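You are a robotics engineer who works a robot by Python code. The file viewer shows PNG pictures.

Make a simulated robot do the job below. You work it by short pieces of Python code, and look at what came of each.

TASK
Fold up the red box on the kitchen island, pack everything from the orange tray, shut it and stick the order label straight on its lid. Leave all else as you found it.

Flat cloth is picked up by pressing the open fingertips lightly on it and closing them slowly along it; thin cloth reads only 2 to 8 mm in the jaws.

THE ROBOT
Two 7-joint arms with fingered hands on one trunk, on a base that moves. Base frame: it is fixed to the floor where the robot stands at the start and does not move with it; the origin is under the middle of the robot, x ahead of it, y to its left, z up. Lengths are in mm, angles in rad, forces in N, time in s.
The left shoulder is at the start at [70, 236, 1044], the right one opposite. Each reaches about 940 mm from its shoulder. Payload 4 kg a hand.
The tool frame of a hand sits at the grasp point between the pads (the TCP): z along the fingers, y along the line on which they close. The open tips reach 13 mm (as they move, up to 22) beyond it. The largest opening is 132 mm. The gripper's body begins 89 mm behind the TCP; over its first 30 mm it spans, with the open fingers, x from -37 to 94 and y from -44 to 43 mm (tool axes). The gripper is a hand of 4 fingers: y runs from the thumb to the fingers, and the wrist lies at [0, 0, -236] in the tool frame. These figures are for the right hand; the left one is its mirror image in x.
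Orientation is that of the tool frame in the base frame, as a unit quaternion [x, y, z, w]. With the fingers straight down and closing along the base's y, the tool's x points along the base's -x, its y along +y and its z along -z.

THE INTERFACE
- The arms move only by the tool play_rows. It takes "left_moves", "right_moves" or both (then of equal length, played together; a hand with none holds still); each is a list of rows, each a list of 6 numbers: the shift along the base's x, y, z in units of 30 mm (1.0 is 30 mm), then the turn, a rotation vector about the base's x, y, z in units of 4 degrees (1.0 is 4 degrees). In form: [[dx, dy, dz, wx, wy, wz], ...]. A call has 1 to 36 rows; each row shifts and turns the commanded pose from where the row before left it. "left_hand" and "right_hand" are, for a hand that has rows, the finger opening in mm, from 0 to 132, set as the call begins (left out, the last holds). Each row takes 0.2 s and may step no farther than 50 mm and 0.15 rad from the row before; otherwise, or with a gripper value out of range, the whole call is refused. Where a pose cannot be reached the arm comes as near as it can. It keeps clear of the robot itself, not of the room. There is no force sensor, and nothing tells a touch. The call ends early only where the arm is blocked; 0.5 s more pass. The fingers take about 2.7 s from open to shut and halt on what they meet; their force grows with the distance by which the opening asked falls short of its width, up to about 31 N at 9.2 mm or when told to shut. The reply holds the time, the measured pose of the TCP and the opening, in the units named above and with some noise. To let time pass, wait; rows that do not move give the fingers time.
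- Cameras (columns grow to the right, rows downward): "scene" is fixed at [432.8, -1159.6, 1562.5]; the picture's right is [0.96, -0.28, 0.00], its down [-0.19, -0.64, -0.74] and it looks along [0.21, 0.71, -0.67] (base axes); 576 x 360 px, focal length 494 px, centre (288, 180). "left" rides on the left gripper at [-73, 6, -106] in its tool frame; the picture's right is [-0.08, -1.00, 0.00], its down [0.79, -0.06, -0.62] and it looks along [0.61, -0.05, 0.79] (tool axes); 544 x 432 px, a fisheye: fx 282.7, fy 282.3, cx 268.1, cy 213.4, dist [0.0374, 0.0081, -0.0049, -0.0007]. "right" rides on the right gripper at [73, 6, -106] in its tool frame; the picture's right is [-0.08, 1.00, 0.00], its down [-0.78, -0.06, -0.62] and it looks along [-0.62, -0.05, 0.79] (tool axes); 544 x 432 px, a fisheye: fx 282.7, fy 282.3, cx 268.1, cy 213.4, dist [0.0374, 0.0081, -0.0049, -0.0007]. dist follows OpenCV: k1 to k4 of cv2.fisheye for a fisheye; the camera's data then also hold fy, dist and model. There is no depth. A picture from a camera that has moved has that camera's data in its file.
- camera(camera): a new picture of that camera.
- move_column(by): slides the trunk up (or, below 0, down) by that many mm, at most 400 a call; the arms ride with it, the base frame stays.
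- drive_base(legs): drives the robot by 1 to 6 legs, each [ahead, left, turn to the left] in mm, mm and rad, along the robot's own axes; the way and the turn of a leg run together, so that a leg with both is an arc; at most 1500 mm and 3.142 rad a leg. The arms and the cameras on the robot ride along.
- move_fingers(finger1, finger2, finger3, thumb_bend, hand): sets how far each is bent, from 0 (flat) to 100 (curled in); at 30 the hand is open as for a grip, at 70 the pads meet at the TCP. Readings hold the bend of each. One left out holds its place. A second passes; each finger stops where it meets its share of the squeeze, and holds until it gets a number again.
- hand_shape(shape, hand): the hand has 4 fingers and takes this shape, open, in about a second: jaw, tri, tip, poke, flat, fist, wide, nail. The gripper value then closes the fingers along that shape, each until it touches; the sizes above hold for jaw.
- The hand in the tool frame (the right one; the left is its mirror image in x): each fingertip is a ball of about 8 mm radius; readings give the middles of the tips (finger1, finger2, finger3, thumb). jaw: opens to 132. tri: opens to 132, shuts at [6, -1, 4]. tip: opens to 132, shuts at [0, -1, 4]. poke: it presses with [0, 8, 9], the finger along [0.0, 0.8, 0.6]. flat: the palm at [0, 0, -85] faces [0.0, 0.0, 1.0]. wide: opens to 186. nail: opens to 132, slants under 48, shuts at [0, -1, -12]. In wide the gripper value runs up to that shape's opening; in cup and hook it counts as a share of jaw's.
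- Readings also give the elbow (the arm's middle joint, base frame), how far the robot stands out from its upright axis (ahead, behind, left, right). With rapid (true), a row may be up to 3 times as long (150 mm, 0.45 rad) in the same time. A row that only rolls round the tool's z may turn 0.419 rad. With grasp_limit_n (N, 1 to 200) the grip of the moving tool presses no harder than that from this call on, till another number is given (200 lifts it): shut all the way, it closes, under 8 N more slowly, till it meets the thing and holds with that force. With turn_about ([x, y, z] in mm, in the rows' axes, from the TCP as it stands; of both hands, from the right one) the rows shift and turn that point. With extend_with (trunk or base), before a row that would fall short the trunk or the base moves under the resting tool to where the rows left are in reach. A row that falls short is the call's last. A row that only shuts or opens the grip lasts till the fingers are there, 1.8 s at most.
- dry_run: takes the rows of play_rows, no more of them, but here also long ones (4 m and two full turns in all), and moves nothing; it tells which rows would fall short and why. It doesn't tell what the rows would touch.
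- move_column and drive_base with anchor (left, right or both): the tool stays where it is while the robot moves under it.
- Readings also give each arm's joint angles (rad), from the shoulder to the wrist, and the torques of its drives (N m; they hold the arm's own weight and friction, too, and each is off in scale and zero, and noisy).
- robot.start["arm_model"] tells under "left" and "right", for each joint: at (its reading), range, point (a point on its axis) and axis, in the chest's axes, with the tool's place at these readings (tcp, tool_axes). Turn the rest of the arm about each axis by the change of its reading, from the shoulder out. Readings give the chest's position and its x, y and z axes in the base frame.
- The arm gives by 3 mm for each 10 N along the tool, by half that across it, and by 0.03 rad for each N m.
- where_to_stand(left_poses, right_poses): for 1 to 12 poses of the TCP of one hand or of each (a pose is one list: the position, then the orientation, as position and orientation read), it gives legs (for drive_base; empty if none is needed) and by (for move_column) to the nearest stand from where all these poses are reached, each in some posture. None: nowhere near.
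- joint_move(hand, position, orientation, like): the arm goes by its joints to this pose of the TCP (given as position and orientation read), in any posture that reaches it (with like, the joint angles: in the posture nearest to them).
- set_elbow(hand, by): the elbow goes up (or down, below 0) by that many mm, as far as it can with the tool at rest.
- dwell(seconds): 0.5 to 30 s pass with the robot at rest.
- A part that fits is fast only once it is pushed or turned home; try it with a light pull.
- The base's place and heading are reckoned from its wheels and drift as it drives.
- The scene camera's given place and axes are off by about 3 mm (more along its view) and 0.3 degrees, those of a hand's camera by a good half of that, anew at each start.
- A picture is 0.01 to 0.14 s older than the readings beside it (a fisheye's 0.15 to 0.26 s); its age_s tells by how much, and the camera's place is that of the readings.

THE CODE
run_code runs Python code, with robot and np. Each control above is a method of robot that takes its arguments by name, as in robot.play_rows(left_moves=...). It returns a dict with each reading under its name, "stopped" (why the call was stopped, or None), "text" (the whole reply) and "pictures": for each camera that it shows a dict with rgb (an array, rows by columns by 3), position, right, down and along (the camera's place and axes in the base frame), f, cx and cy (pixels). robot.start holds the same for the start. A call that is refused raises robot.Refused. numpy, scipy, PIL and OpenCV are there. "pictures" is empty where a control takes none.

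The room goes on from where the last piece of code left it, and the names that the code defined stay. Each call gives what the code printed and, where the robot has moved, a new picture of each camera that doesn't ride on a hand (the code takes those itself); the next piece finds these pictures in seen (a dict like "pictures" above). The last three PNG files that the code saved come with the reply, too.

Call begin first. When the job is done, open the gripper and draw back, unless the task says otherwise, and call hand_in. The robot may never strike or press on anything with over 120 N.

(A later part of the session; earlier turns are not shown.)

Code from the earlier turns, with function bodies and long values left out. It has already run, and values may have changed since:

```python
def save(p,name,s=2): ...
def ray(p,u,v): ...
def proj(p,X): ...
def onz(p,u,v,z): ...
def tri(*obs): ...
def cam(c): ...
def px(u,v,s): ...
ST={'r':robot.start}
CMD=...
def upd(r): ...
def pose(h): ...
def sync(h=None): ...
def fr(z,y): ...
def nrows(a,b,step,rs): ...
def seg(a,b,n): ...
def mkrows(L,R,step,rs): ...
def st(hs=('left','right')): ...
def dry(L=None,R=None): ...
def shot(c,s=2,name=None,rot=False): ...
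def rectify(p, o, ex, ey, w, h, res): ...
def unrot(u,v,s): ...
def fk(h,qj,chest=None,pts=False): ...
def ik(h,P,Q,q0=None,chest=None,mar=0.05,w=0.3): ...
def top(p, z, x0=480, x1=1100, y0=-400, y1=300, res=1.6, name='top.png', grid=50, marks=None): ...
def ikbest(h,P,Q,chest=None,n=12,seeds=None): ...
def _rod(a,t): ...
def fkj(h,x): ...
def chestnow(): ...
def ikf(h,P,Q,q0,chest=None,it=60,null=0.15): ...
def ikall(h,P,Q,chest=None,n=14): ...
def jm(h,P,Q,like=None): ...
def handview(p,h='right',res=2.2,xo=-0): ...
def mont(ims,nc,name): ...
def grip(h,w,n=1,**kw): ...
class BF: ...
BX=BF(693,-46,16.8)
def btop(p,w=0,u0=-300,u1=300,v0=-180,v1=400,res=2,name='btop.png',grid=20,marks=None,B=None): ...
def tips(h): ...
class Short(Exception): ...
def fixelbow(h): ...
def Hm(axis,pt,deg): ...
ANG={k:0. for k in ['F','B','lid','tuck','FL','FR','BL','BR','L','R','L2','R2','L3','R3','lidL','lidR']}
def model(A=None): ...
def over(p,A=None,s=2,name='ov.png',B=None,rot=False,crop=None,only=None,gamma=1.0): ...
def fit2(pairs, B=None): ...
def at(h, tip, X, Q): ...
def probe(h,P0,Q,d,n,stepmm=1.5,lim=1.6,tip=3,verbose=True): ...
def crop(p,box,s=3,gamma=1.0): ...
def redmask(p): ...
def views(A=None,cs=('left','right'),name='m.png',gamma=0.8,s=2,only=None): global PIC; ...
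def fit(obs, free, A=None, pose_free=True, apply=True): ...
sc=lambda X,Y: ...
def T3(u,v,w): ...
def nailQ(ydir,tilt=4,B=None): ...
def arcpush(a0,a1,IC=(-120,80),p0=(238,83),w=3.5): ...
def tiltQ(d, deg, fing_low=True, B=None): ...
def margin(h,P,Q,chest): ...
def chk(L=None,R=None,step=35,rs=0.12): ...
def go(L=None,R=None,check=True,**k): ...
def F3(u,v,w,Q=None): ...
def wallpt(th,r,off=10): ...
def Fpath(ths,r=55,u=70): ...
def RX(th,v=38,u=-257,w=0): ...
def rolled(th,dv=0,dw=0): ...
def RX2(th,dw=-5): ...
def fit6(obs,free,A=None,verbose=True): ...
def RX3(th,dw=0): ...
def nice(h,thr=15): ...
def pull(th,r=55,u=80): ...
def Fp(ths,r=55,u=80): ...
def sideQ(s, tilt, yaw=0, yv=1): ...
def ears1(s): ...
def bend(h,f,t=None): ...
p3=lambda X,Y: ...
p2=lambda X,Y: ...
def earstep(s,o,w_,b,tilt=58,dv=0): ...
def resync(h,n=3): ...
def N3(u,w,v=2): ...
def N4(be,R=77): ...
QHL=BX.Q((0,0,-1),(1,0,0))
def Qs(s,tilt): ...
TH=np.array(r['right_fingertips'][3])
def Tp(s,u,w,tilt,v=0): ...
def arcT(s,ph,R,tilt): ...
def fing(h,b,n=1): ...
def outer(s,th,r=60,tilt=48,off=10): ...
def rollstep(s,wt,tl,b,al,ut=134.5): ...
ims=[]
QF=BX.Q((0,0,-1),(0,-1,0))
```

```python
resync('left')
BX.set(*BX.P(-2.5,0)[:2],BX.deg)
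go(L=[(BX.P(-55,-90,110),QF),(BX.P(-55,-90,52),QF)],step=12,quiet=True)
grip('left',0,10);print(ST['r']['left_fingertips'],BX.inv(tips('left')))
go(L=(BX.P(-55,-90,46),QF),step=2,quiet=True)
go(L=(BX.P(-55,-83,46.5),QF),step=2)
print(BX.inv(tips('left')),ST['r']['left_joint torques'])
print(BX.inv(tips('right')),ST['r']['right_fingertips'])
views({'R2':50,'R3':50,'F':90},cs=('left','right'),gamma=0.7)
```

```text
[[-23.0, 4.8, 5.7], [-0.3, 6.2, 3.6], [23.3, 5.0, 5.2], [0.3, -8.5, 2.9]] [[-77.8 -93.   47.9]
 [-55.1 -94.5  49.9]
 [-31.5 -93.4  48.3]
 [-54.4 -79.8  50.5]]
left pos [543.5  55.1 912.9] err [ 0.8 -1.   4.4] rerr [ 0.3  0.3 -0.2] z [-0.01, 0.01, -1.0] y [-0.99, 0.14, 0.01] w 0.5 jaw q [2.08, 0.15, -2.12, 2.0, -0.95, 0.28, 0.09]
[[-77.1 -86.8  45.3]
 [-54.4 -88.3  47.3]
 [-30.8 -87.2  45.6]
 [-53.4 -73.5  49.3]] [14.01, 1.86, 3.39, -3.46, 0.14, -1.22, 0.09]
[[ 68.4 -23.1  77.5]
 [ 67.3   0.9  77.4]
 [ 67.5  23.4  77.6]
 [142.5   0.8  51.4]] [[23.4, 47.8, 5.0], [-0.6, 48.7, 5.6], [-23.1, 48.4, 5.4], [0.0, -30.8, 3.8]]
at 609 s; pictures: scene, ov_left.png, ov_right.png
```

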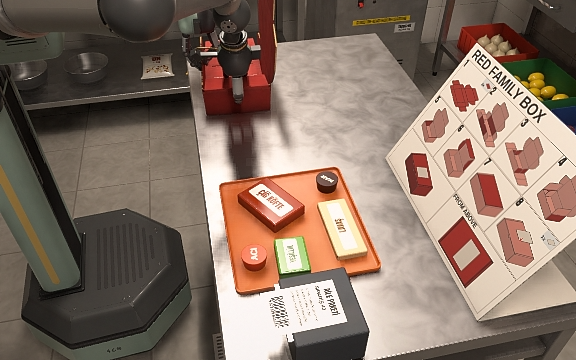

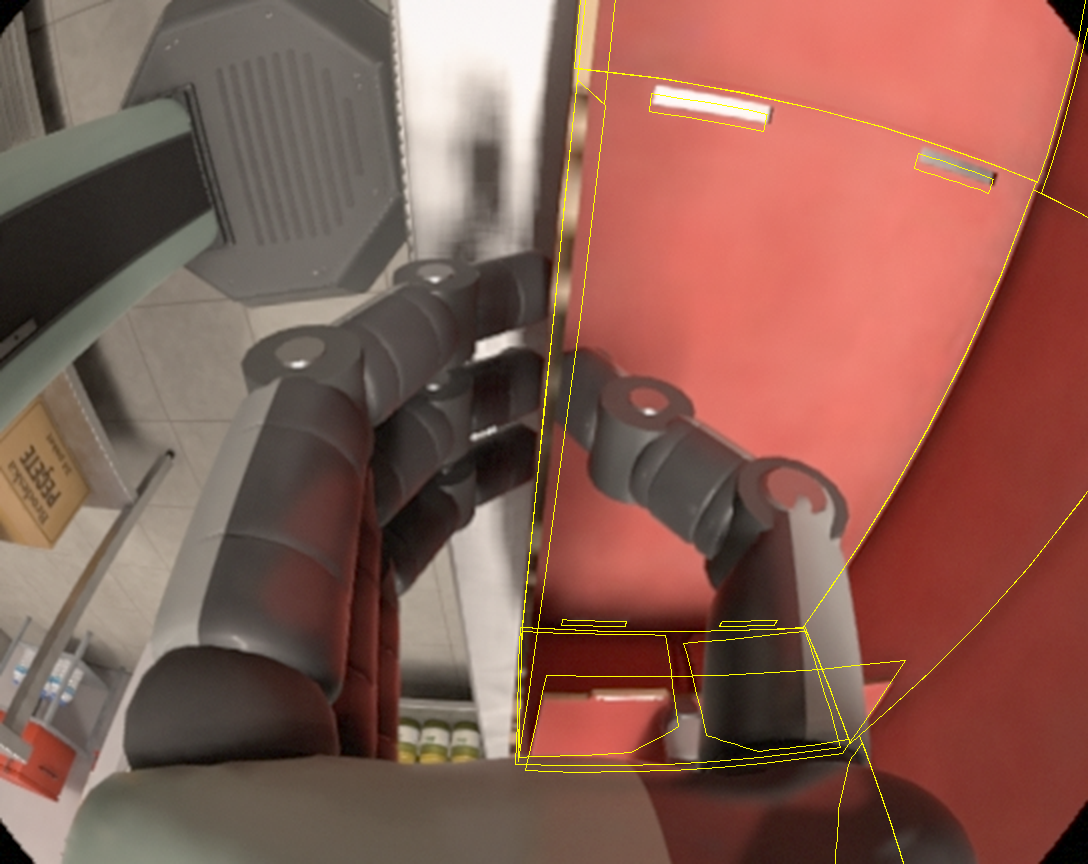

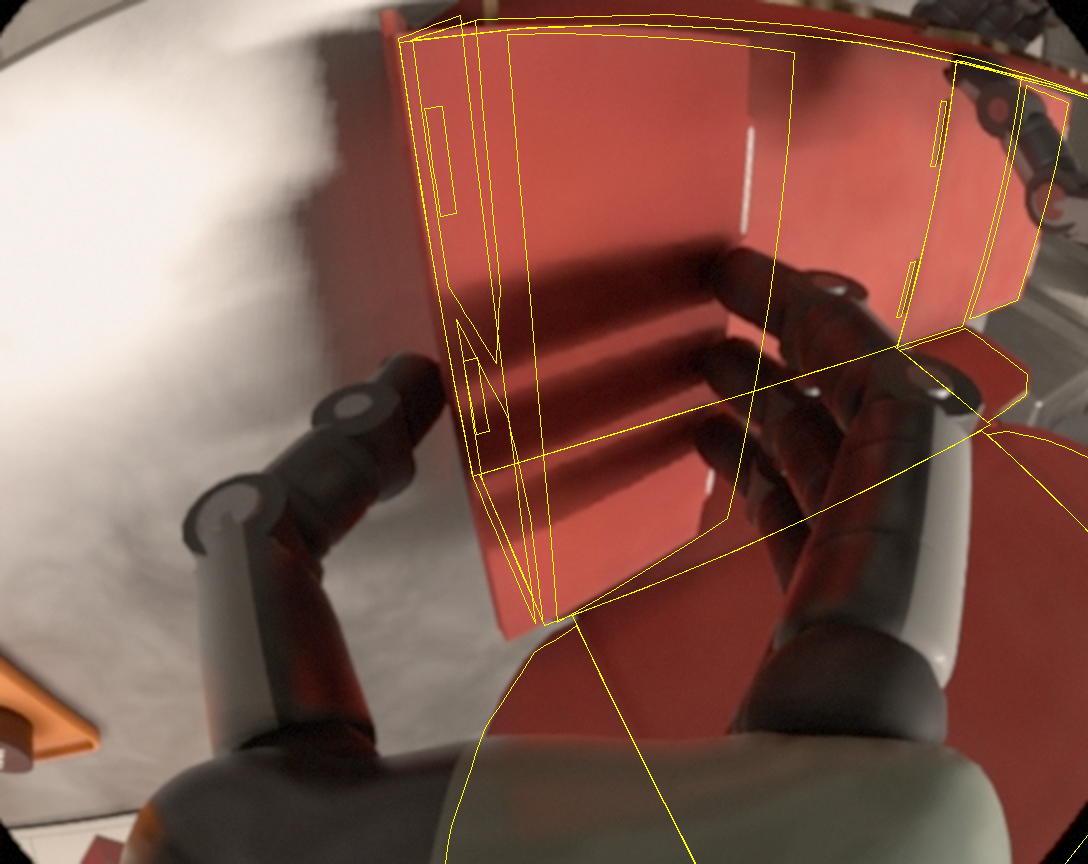

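```python
BX.set(*BX.P(-1.5,0)[:2],BX.deg);ANG['F']=89
go(L=(CMD['left'][0]+BX.D(0,1.2,0),None),step=2,quiet=True)
def rollstep(s,wt,tl,b,al,ut=134.5):
    global TH
    h='right' if s>0 else 'left';n='R' if s>0 else 'L'
    TH=np.array(ST['r'][h+'_fingertips'][3])*[0,1,1]
    go(**{h[0].upper():Tp(s,ut,wt,tl)},step=3,rs=0.04,quiet=True)
    if b: fing(h,b)
    T=BX.inv(tips(h));print(wt,tl,b,ST['r'][h+'_bend'],'f d,w',np.round(np.c_[124.5-s*T[:,0],T[:,2]]).tolist(),'err',BX.inv(pose(h)[0])-BX.inv(CMD[h][0]))
    ims.append(over(cam(h),{n:90,n+'2':al/2,n+'3':al/2},s=1,name=None,only=[n,n+'3'],gamma=0.7))
ims=[]
for a in [(58,20,None,100),(57,8,50,119),(52,0,55,132),(47,-5,60,146)]: rollstep(1,*a)
mont(ims,2,'m.png')
views({'R2':73,'R3':73},cs=('left',),gamma=0.7)
```

```text
58 20 None [46.0, 46.0, 46.0, 58.0] f d,w [[64.0, 83.0], [65.0, 83.0], [65.0, 83.0], [-10.0, 57.0]] err [-0.1  1.3 -1.2]
57 8 50 [50.0, 50.0, 50.0, 58.0] f d,w [[61.0, 65.0], [61.0, 64.0], [63.0, 64.0], [-10.0, 56.0]] err [-0.2  1.5 -1.1]
52 0 55 [55.0, 55.0, 51.0, 58.0] f d,w [[52.0, 50.0], [54.0, 50.0], [59.0, 51.0], [-11.0, 51.0]] err [ 0.8  0.9 -0.4]
47 -5 60 [59.0, 59.0, 60.0, 58.0] f d,w [[46.0, 39.0], [47.0, 40.0], [45.0, 39.0], [-11.0, 44.0]] err [-0.   0.6 -1.5]
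at 619 s; pictures: scene, m.png, ov_left.png
```

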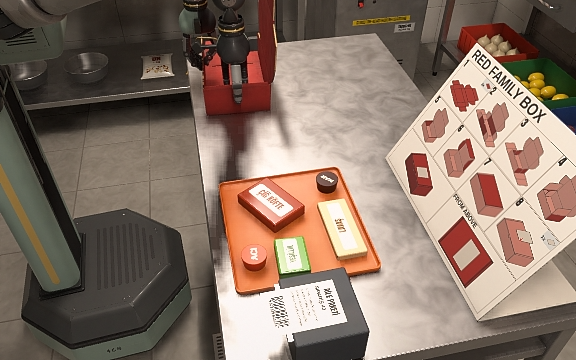

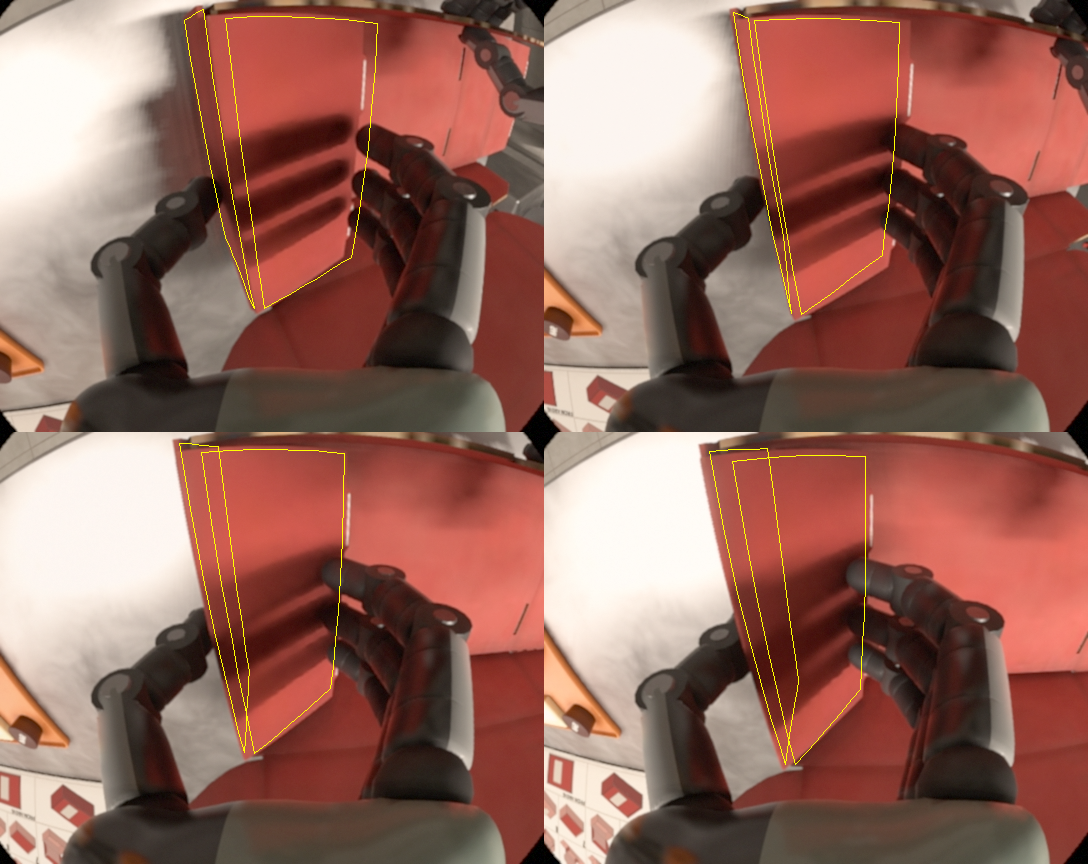

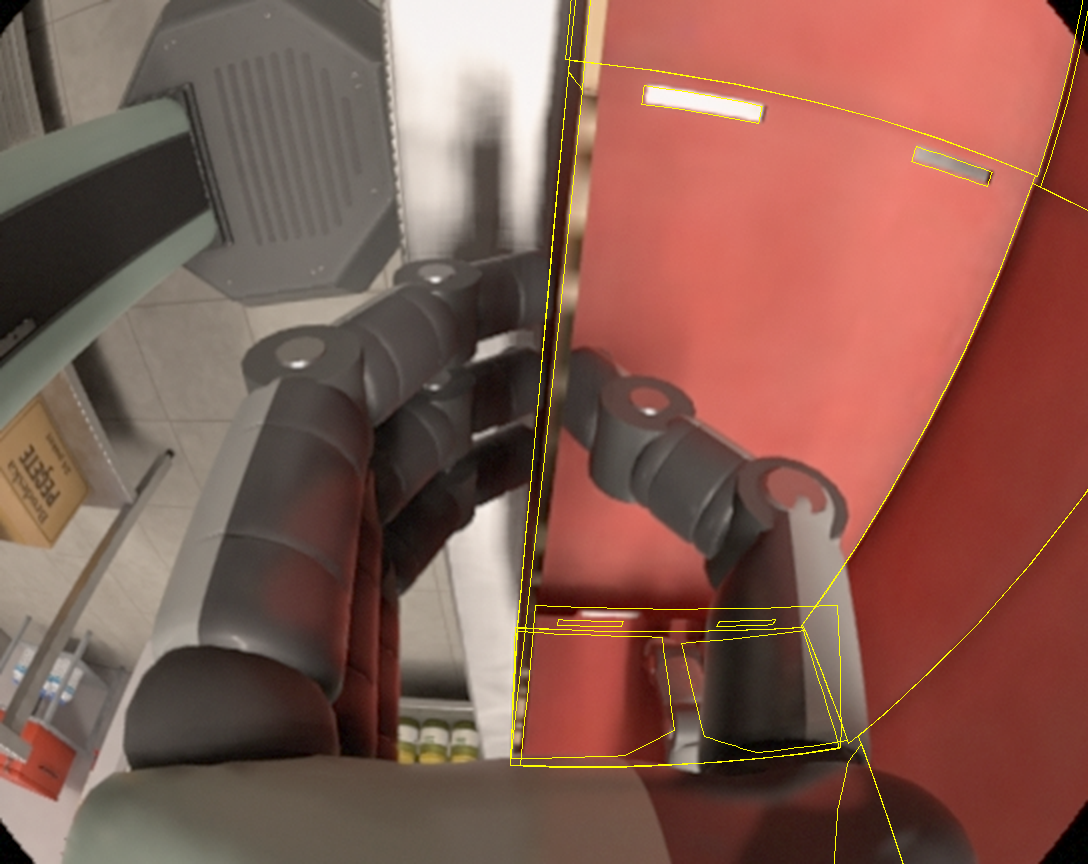

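```python
go(L=(CMD['left'][0]+BX.D(0,-2.2,0),None),step=2,quiet=True)
ims=[]
for a in [(45,-7,64,155),(44,-8,68,164)]: rollstep(1,*a)
mont(ims,2,'m.png')
views({'R2':82,'R3':82},cs=('left','right'),gamma=0.7)
```

```text
45 -7 64 [64.0, 68.0, 67.0, 58.0] f d,w [[40.0, 36.0], [35.0, 37.0], [37.0, 36.0], [-10.0, 42.0]] err [-0.4  0.4 -3.3]
44 -8 68 [67.0, 68.0, 68.0, 58.0] f d,w [[34.0, 35.0], [33.0, 35.0], [32.0, 35.0], [-10.0, 42.0]] err [ 0.3  1.4 -2.2]
at 624 s; pictures: scene, m.png, ov_left.png, ov_right.png
```

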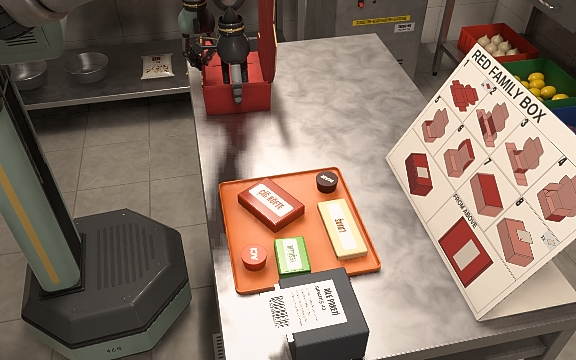

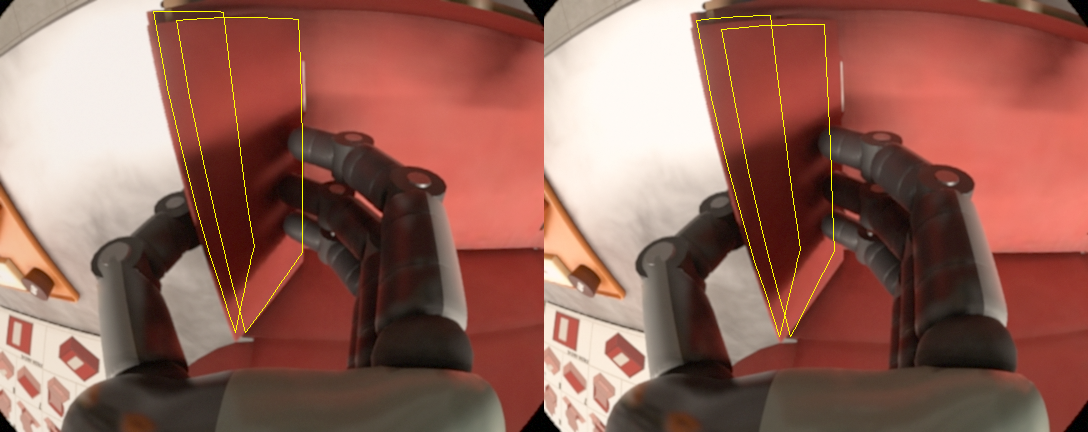

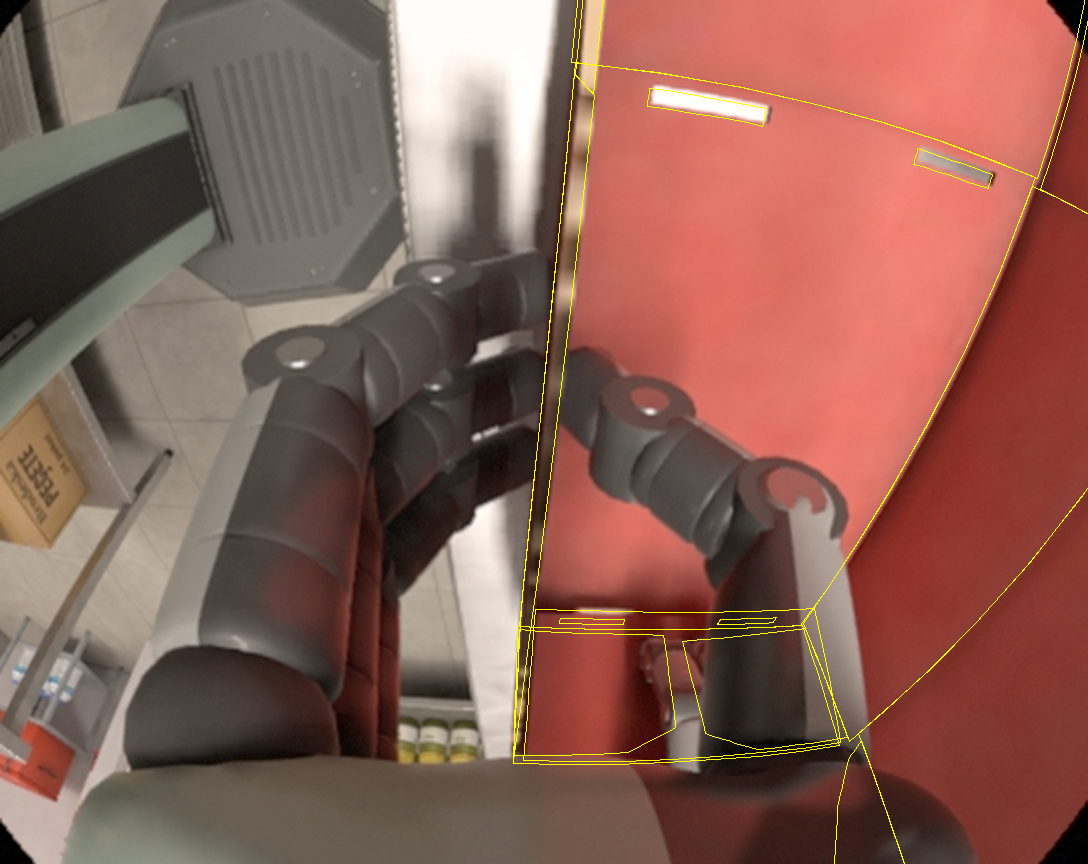

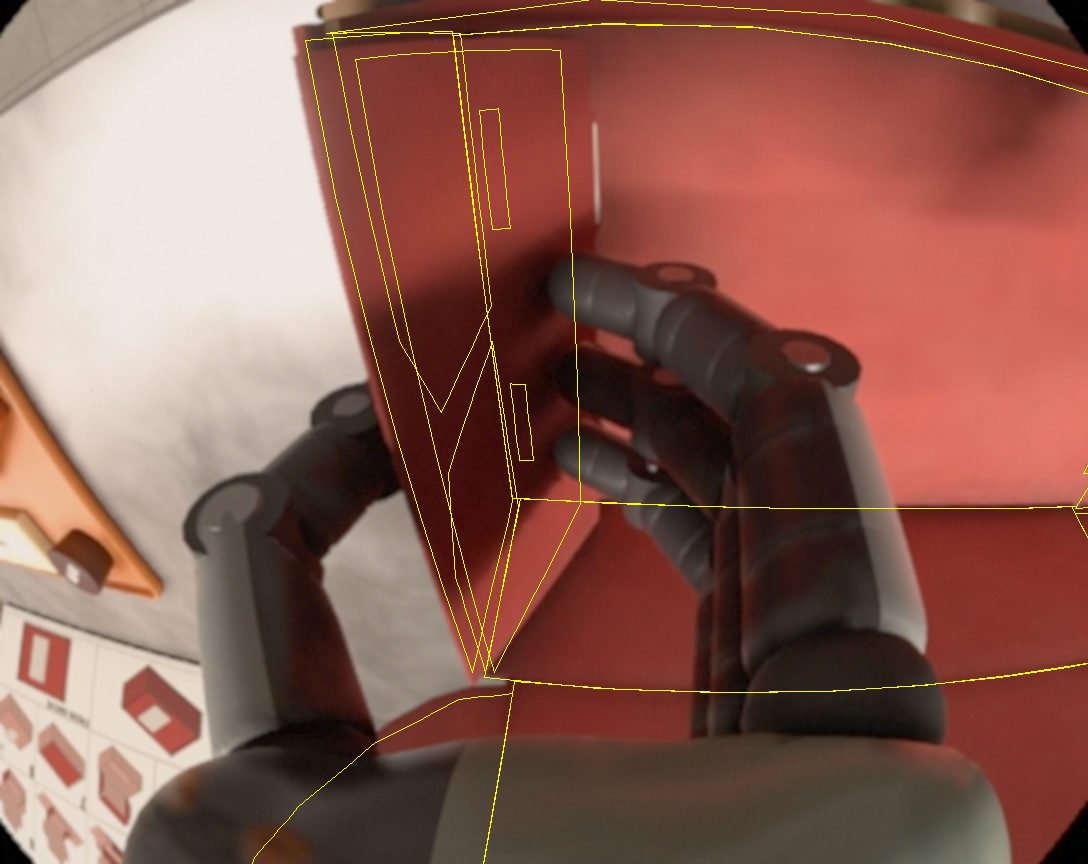

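```python
ims=[]
for a in [(42,-9,73,170),(40,-10,78,178),(39,-11,82,180)]: rollstep(1,*a)
mont(ims,3,'m.png')
views({'R2':90,'R3':90},cs=('left','right'),gamma=0.7)
```

```text
42 -9 73 [72.0, 73.0, 72.0, 58.0] f d,w [[26.0, 36.0], [26.0, 38.0], [27.0, 36.0], [-10.0, 39.0]] err [-0.2  2.  -2.8]
40 -10 78 [74.0, 75.0, 75.0, 58.0] f d,w [[25.0, 38.0], [25.0, 39.0], [25.0, 38.0], [-9.0, 38.0]] err [-2.4  1.4 -2.3]
39 -11 82 [77.0, 78.0, 78.0, 56.0] f d,w [[22.0, 42.0], [23.0, 43.0], [22.0, 42.0], [-8.0, 38.0]] err [-2.8  1.9 -1.5]
at 629 s; pictures: scene, m.png, ov_left.png, ov_right.png
```

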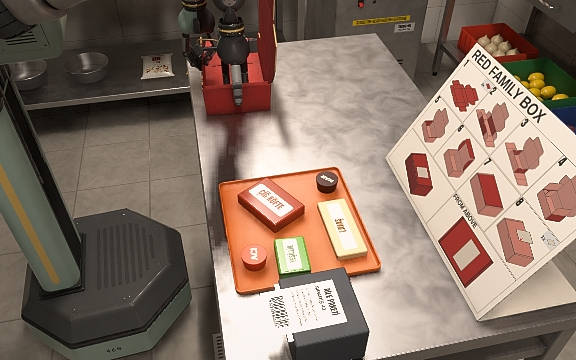

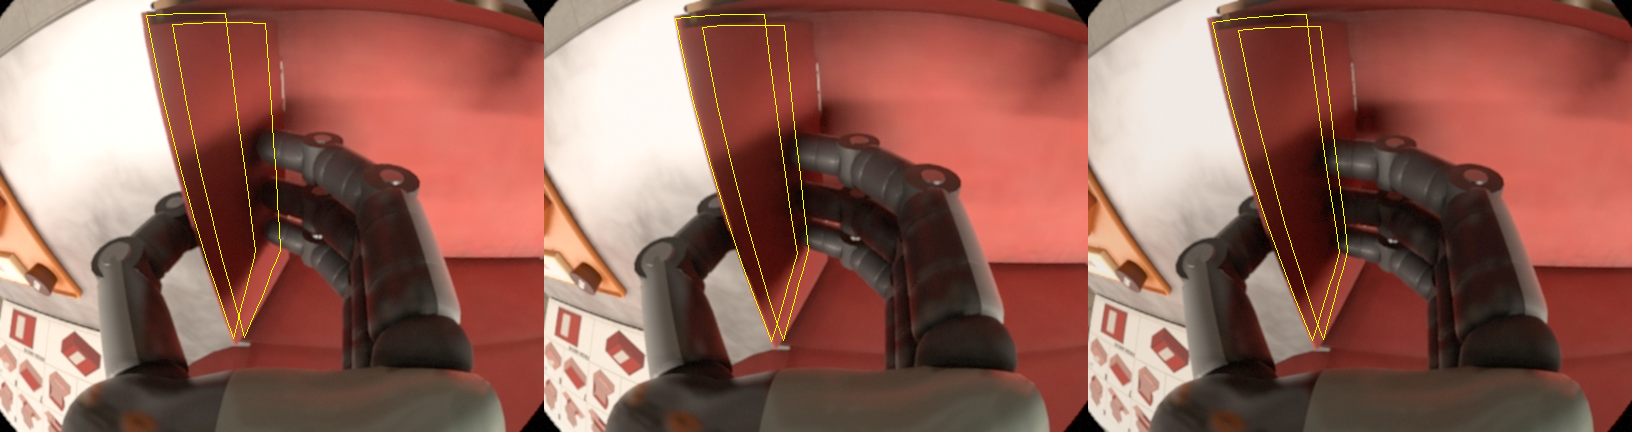

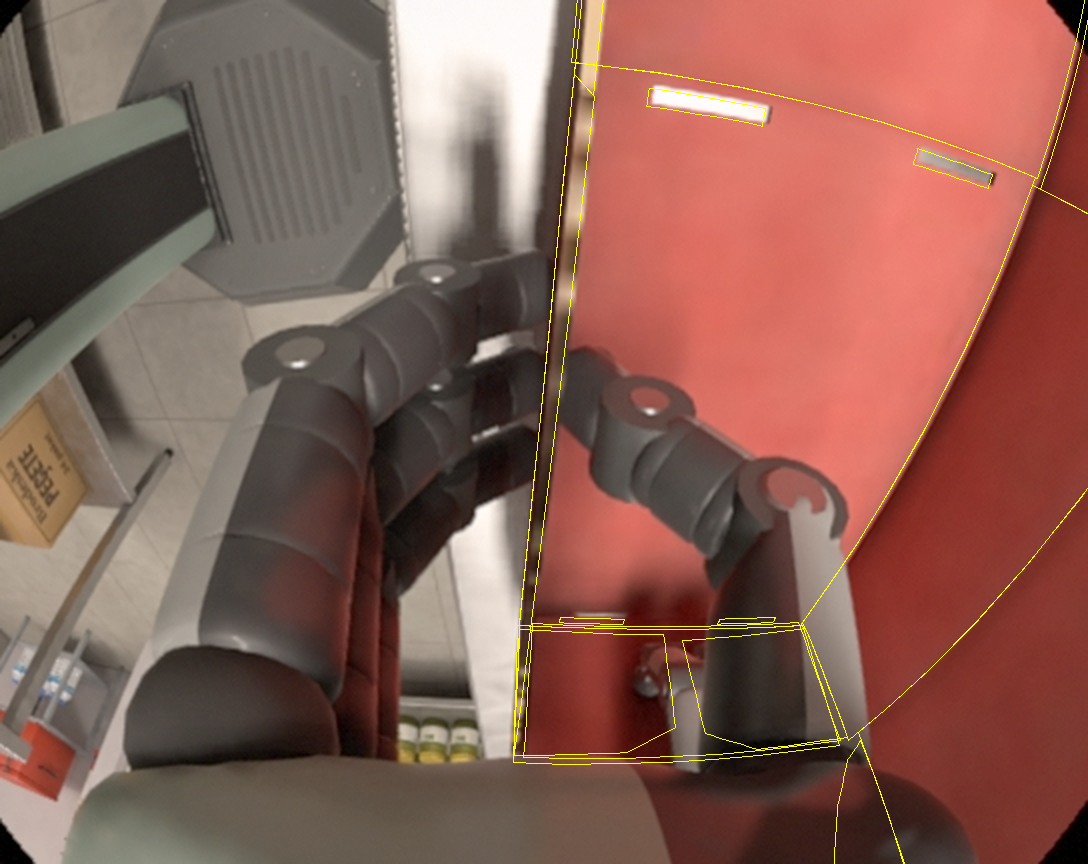

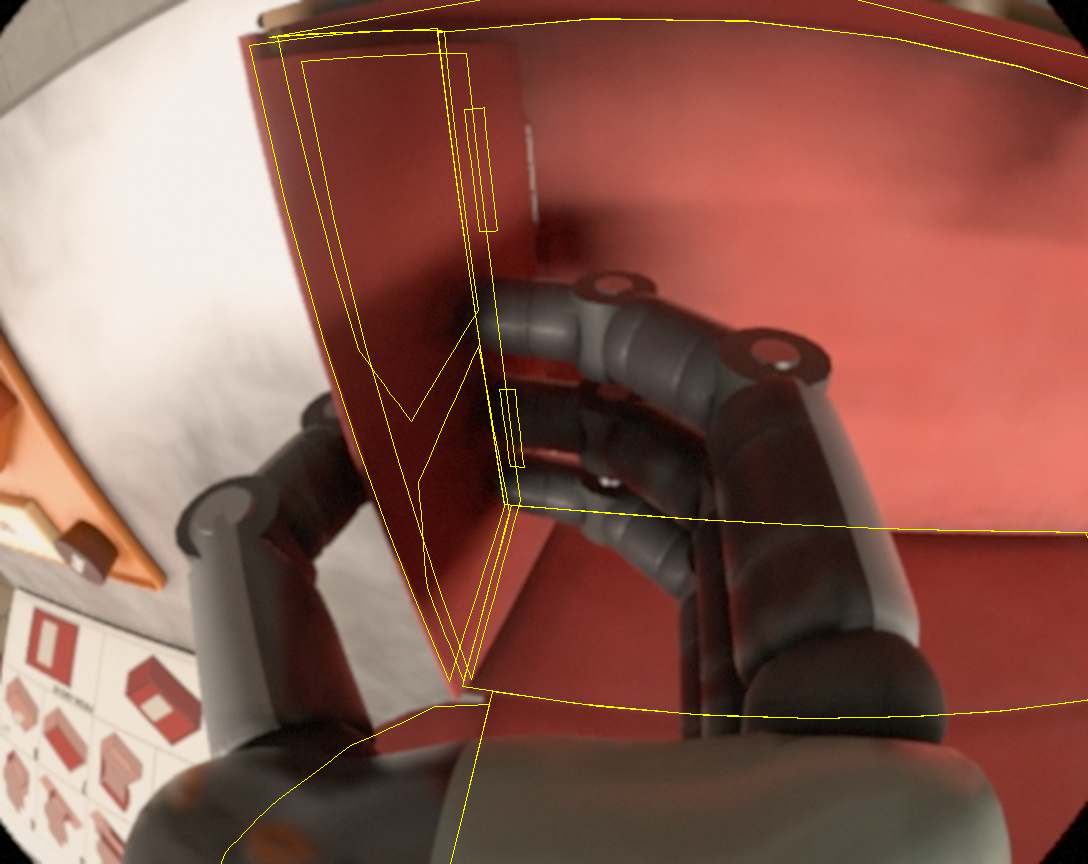

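```python
import inspect
print(ANG)
st()
```

```text
{'F': 89, 'B': 86, 'lid': 0.0, 'tuck': 0.0, 'FL': 0.0, 'FR': 90, 'BL': 0.0, 'BR': 90, 'L': 0.0, 'R': 90, 'L2': 0.0, 'R2': 25, 'L3': 0.0, 'R3': 25, 'lidL': 0.0, 'lidR': 0.0}
left pos [542.5  56.7 915.3] err [0.7 0.4 6.8] rerr [ 0.1  0.2 -0.2] z [-0.0, 0.0, -1.0] y [-0.99, 0.14, 0.0] w 0.2 jaw q [2.08, 0.15, -2.12, 2.01, -0.95, 0.28, 0.09]
right pos [ 606.1 -105.8  897.8] err [ 2.3  2.5 -1.5] rerr [ 0.3 -0.2  0.4] z [-0.02, -0.18, -0.98] y [0.13, 0.97, -0.19] w 23.7 fingers q [1.94, 0.34, -2.11, 1.86, -1.28, 0.22, 1.57]
at 629 s; pictures: none, as the robot has not moved
```

```python
print(TH)
print(BX.inv(tips('right')))
views({'R2':84,'R3':84},('left','right','scene'),0.7)
```

```text
[  0.  -33.2   4.7]
[[102.5 -20.2  41.8]
 [101.8   1.8  42.8]
 [102.4  24.7  41.5]
 [132.4   1.6  37.9]]
at 629 s; pictures: ov_left.png, ov_right.png, ov_scene.png
```

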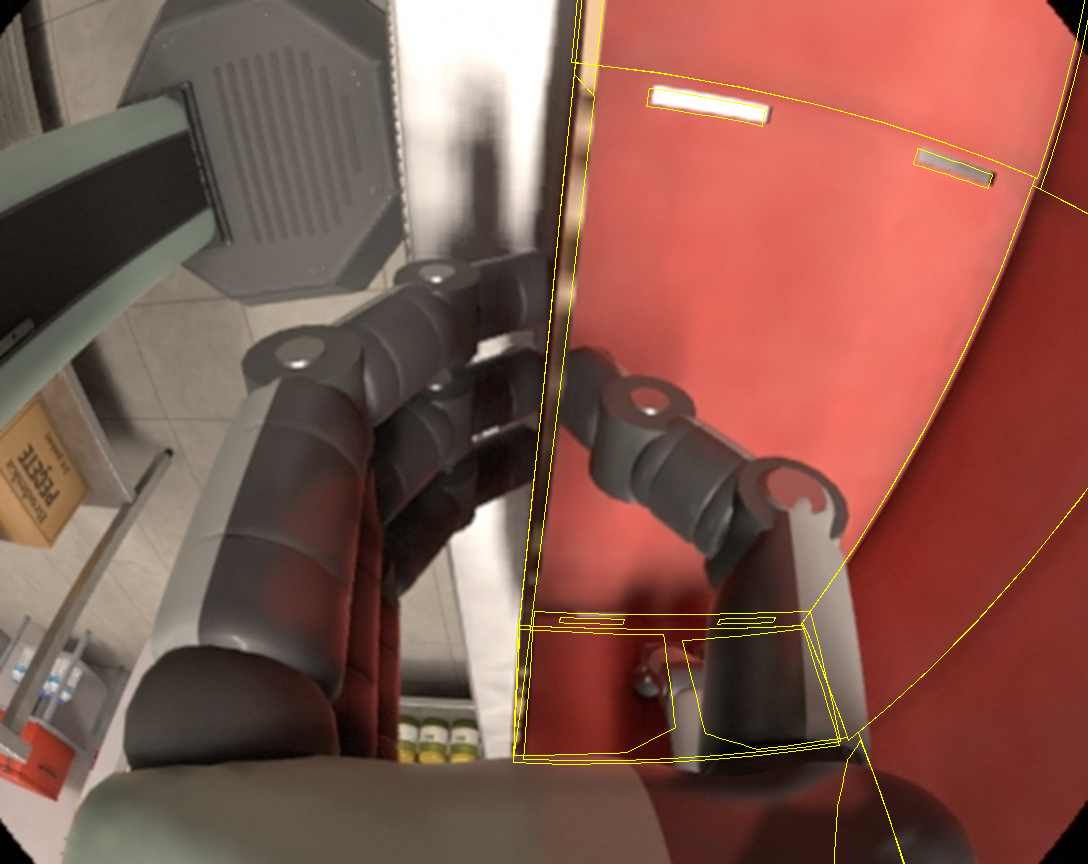

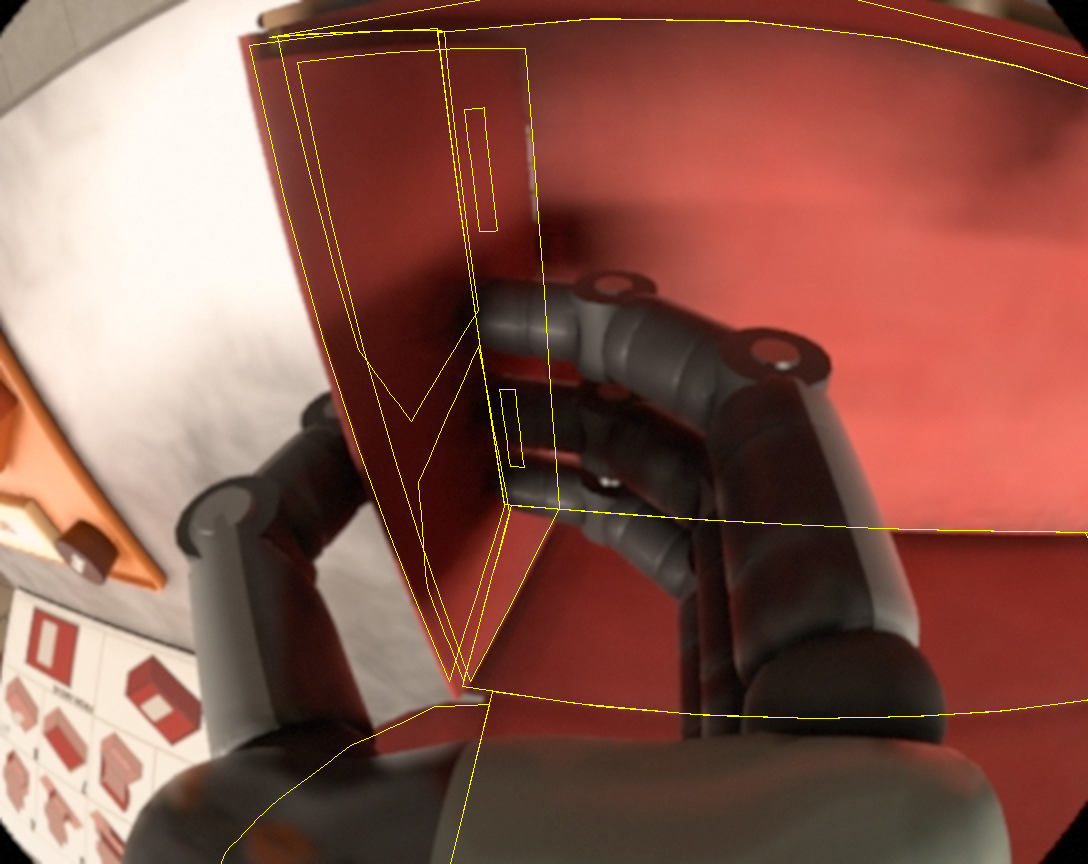

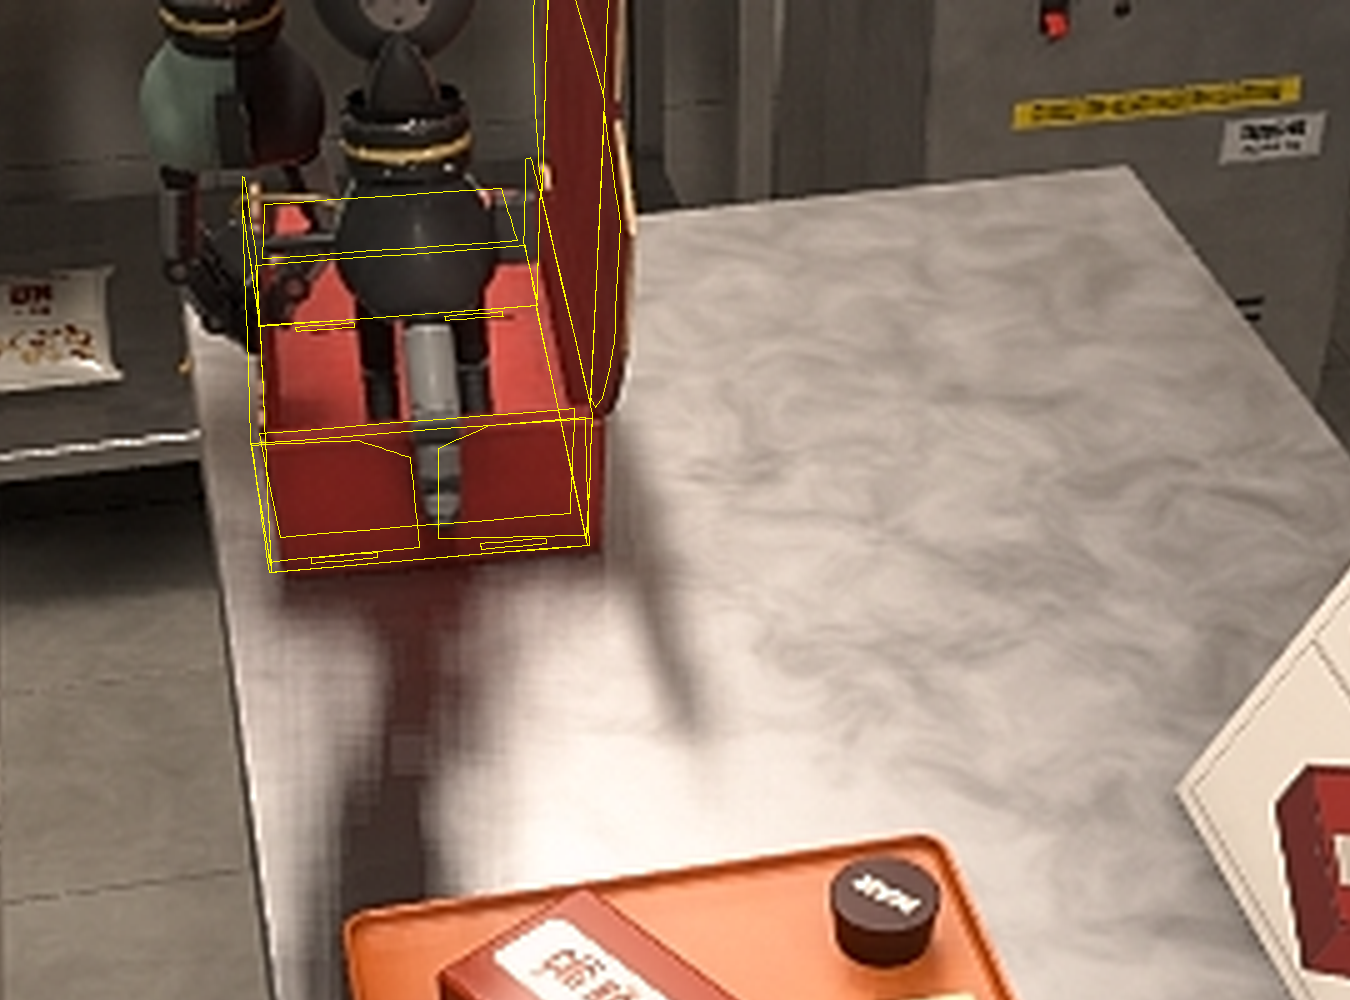

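```python
ims=[]
def rep(h,s):
    T=BX.inv(tips(h));print(ST['r'][h+'_grip_width'],ST['r'][h+'_bend'],'u,w',np.round(np.c_[s*T[:,0],T[:,2]],1).tolist(),'err',BX.inv(pose(h)[0])-BX.inv(CMD[h][0]))
print(BX.inv(pose('right')[0]))
go(R=(BX.P(116,0,38),Qs(1,-4)),step=3,rs=0.04,rh=26,quiet=True); rep('right',1)
ims.append(over(cam('right'),{'R2':84,'R3':84},s=1,name=None,only=['R','R3','slotR0','slotR1'],gamma=0.7))
go(R=(BX.P(116,0,24),Qs(1,0)),step=3,rs=0.04,quiet=True); rep('right',1)
ims.append(over(cam('right'),{'R2':84,'R3':84},s=1,name=None,only=['R','R3','slotR0','slotR1'],gamma=0.7))
mont(ims,2,'m.png')
```

```text
[98.2  1.9 35.8]
21.6 [63.0, 63.0, 64.0, 65.0] u,w [[96.9, 29.6], [96.4, 30.0], [97.9, 29.8], [132.8, 33.7]] err [ 0.   1.7 -2.1]
27.9 [62.0, 62.0, 62.0, 62.0] u,w [[94.1, 16.6], [94.1, 16.5], [93.1, 16.8], [138.1, 18.5]] err [-0.4  1.1 -2.7]
at 632 s; pictures: scene, m.png
```

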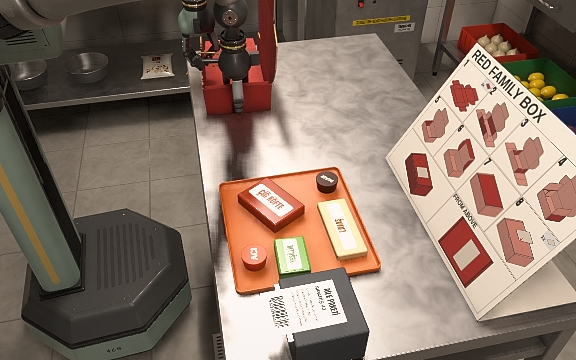

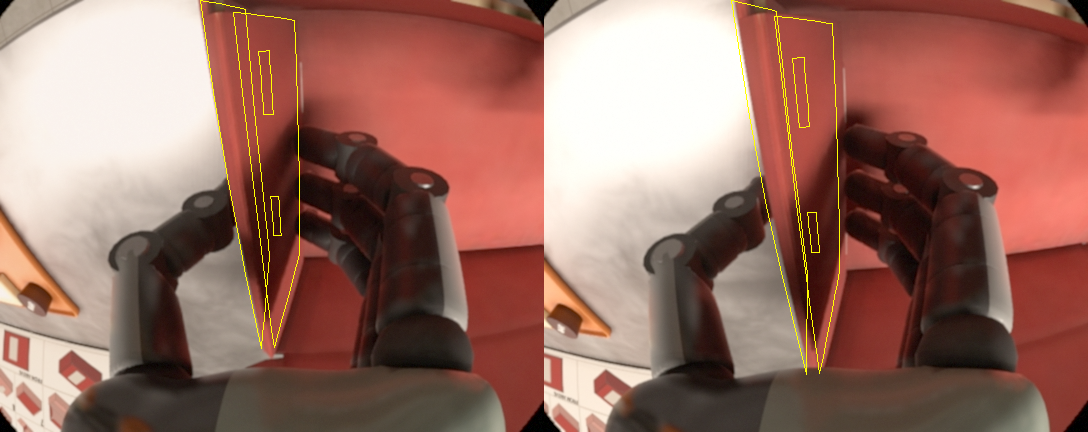

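```python
ims=[]
def snapim(h,s,al=168):
    n='R' if s>0 else 'L'
    ims.append(over(cam(h),{n:90,n+'2':al/2,n+'3':al/2},s=1,name=None,only=['slot'+n+'0','slot'+n+'1'],gamma=0.7))
for u,g in((118,18),(120,10),(121,0)):
    go(R=(BX.P(u,0,27),Qs(1,0)),step=1,rs=0.04,rh=g,quiet=True); grip('right',g,3); rep('right',1); snapim('right',1)
mont(ims,2,'m.png')
```

```text
18.9 [64.0, 64.0, 65.0, 65.0] u,w [[100.5, 18.1], [100.3, 19.1], [99.7, 18.7], [132.9, 22.2]] err [-1.1  0.5 -3. ]
12.9 [67.0, 67.0, 67.0, 67.0] u,w [[106.6, 18.5], [106.9, 20.3], [106.8, 20.5], [132.2, 21.6]] err [ 0.1  2.1 -3. ]
10.9 [68.0, 68.0, 68.0, 68.0] u,w [[110.7, 18.3], [111.3, 19.5], [110.4, 19.5], [131.5, 22.2]] err [ 0.6  0.4 -3.9]
at 638 s; pictures: scene, m.png
```

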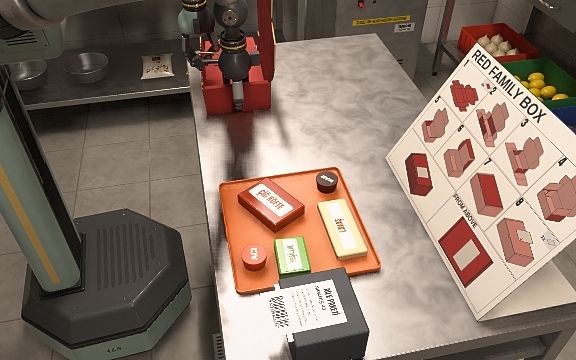

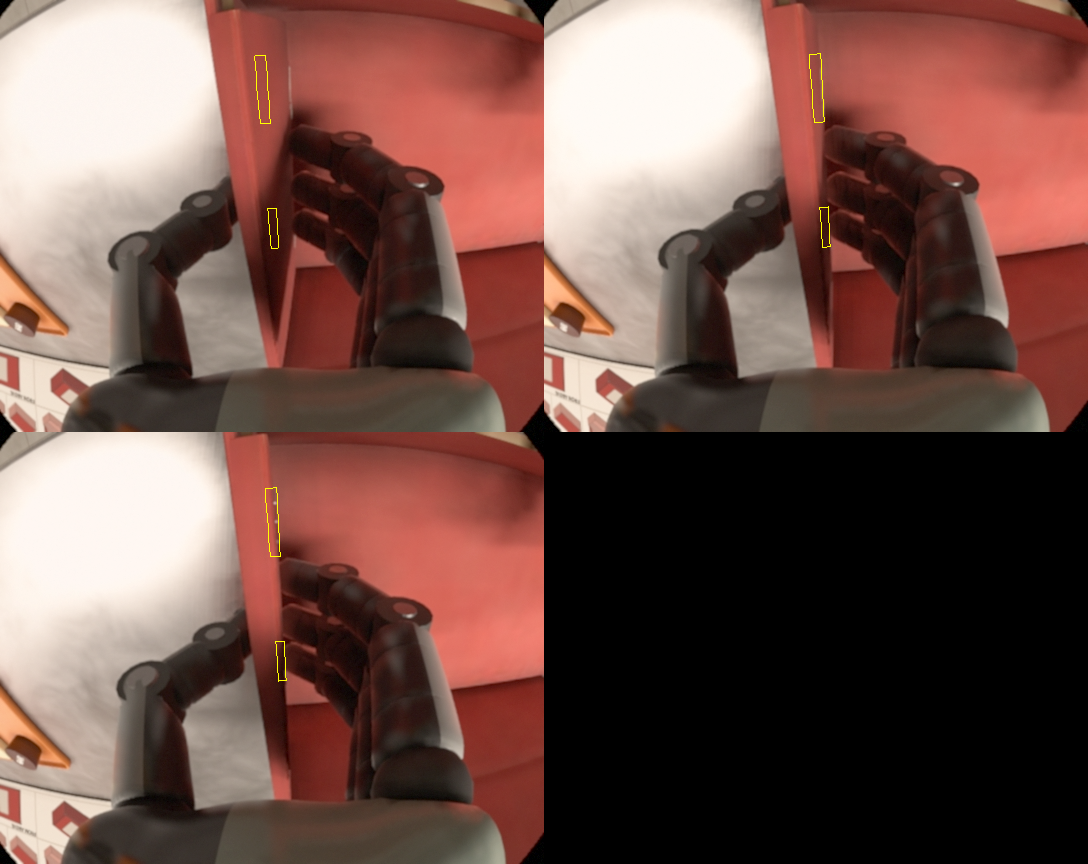

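```python
ims=[]
grip('right',30,5); rep('right',1); snapim('right',1)
grip('right',70,6); rep('right',1); snapim('right',1)
go(R=(BX.P(105,0,32),Qs(1,0)),step=5,quiet=True); snapim('right',1)
mont(ims,2,'m.png')
ANG.update(R2=90,R3=90)
views({},('left','right'),0.7)
```

```text
30.2 [61.0, 61.0, 60.0, 61.0] u,w [[98.7, 19.9], [98.6, 19.4], [98.1, 18.9], [146.8, 20.1]] err [ 1.   1.6 -2.2]
69.8 [49.0, 49.0, 49.0, 49.0] u,w [[78.5, 19.7], [79.2, 20.1], [79.5, 19.7], [165.8, 20.8]] err [ 1.2  1.6 -2.2]
at 644 s; pictures: scene, m.png, ov_left.png, ov_right.png
```

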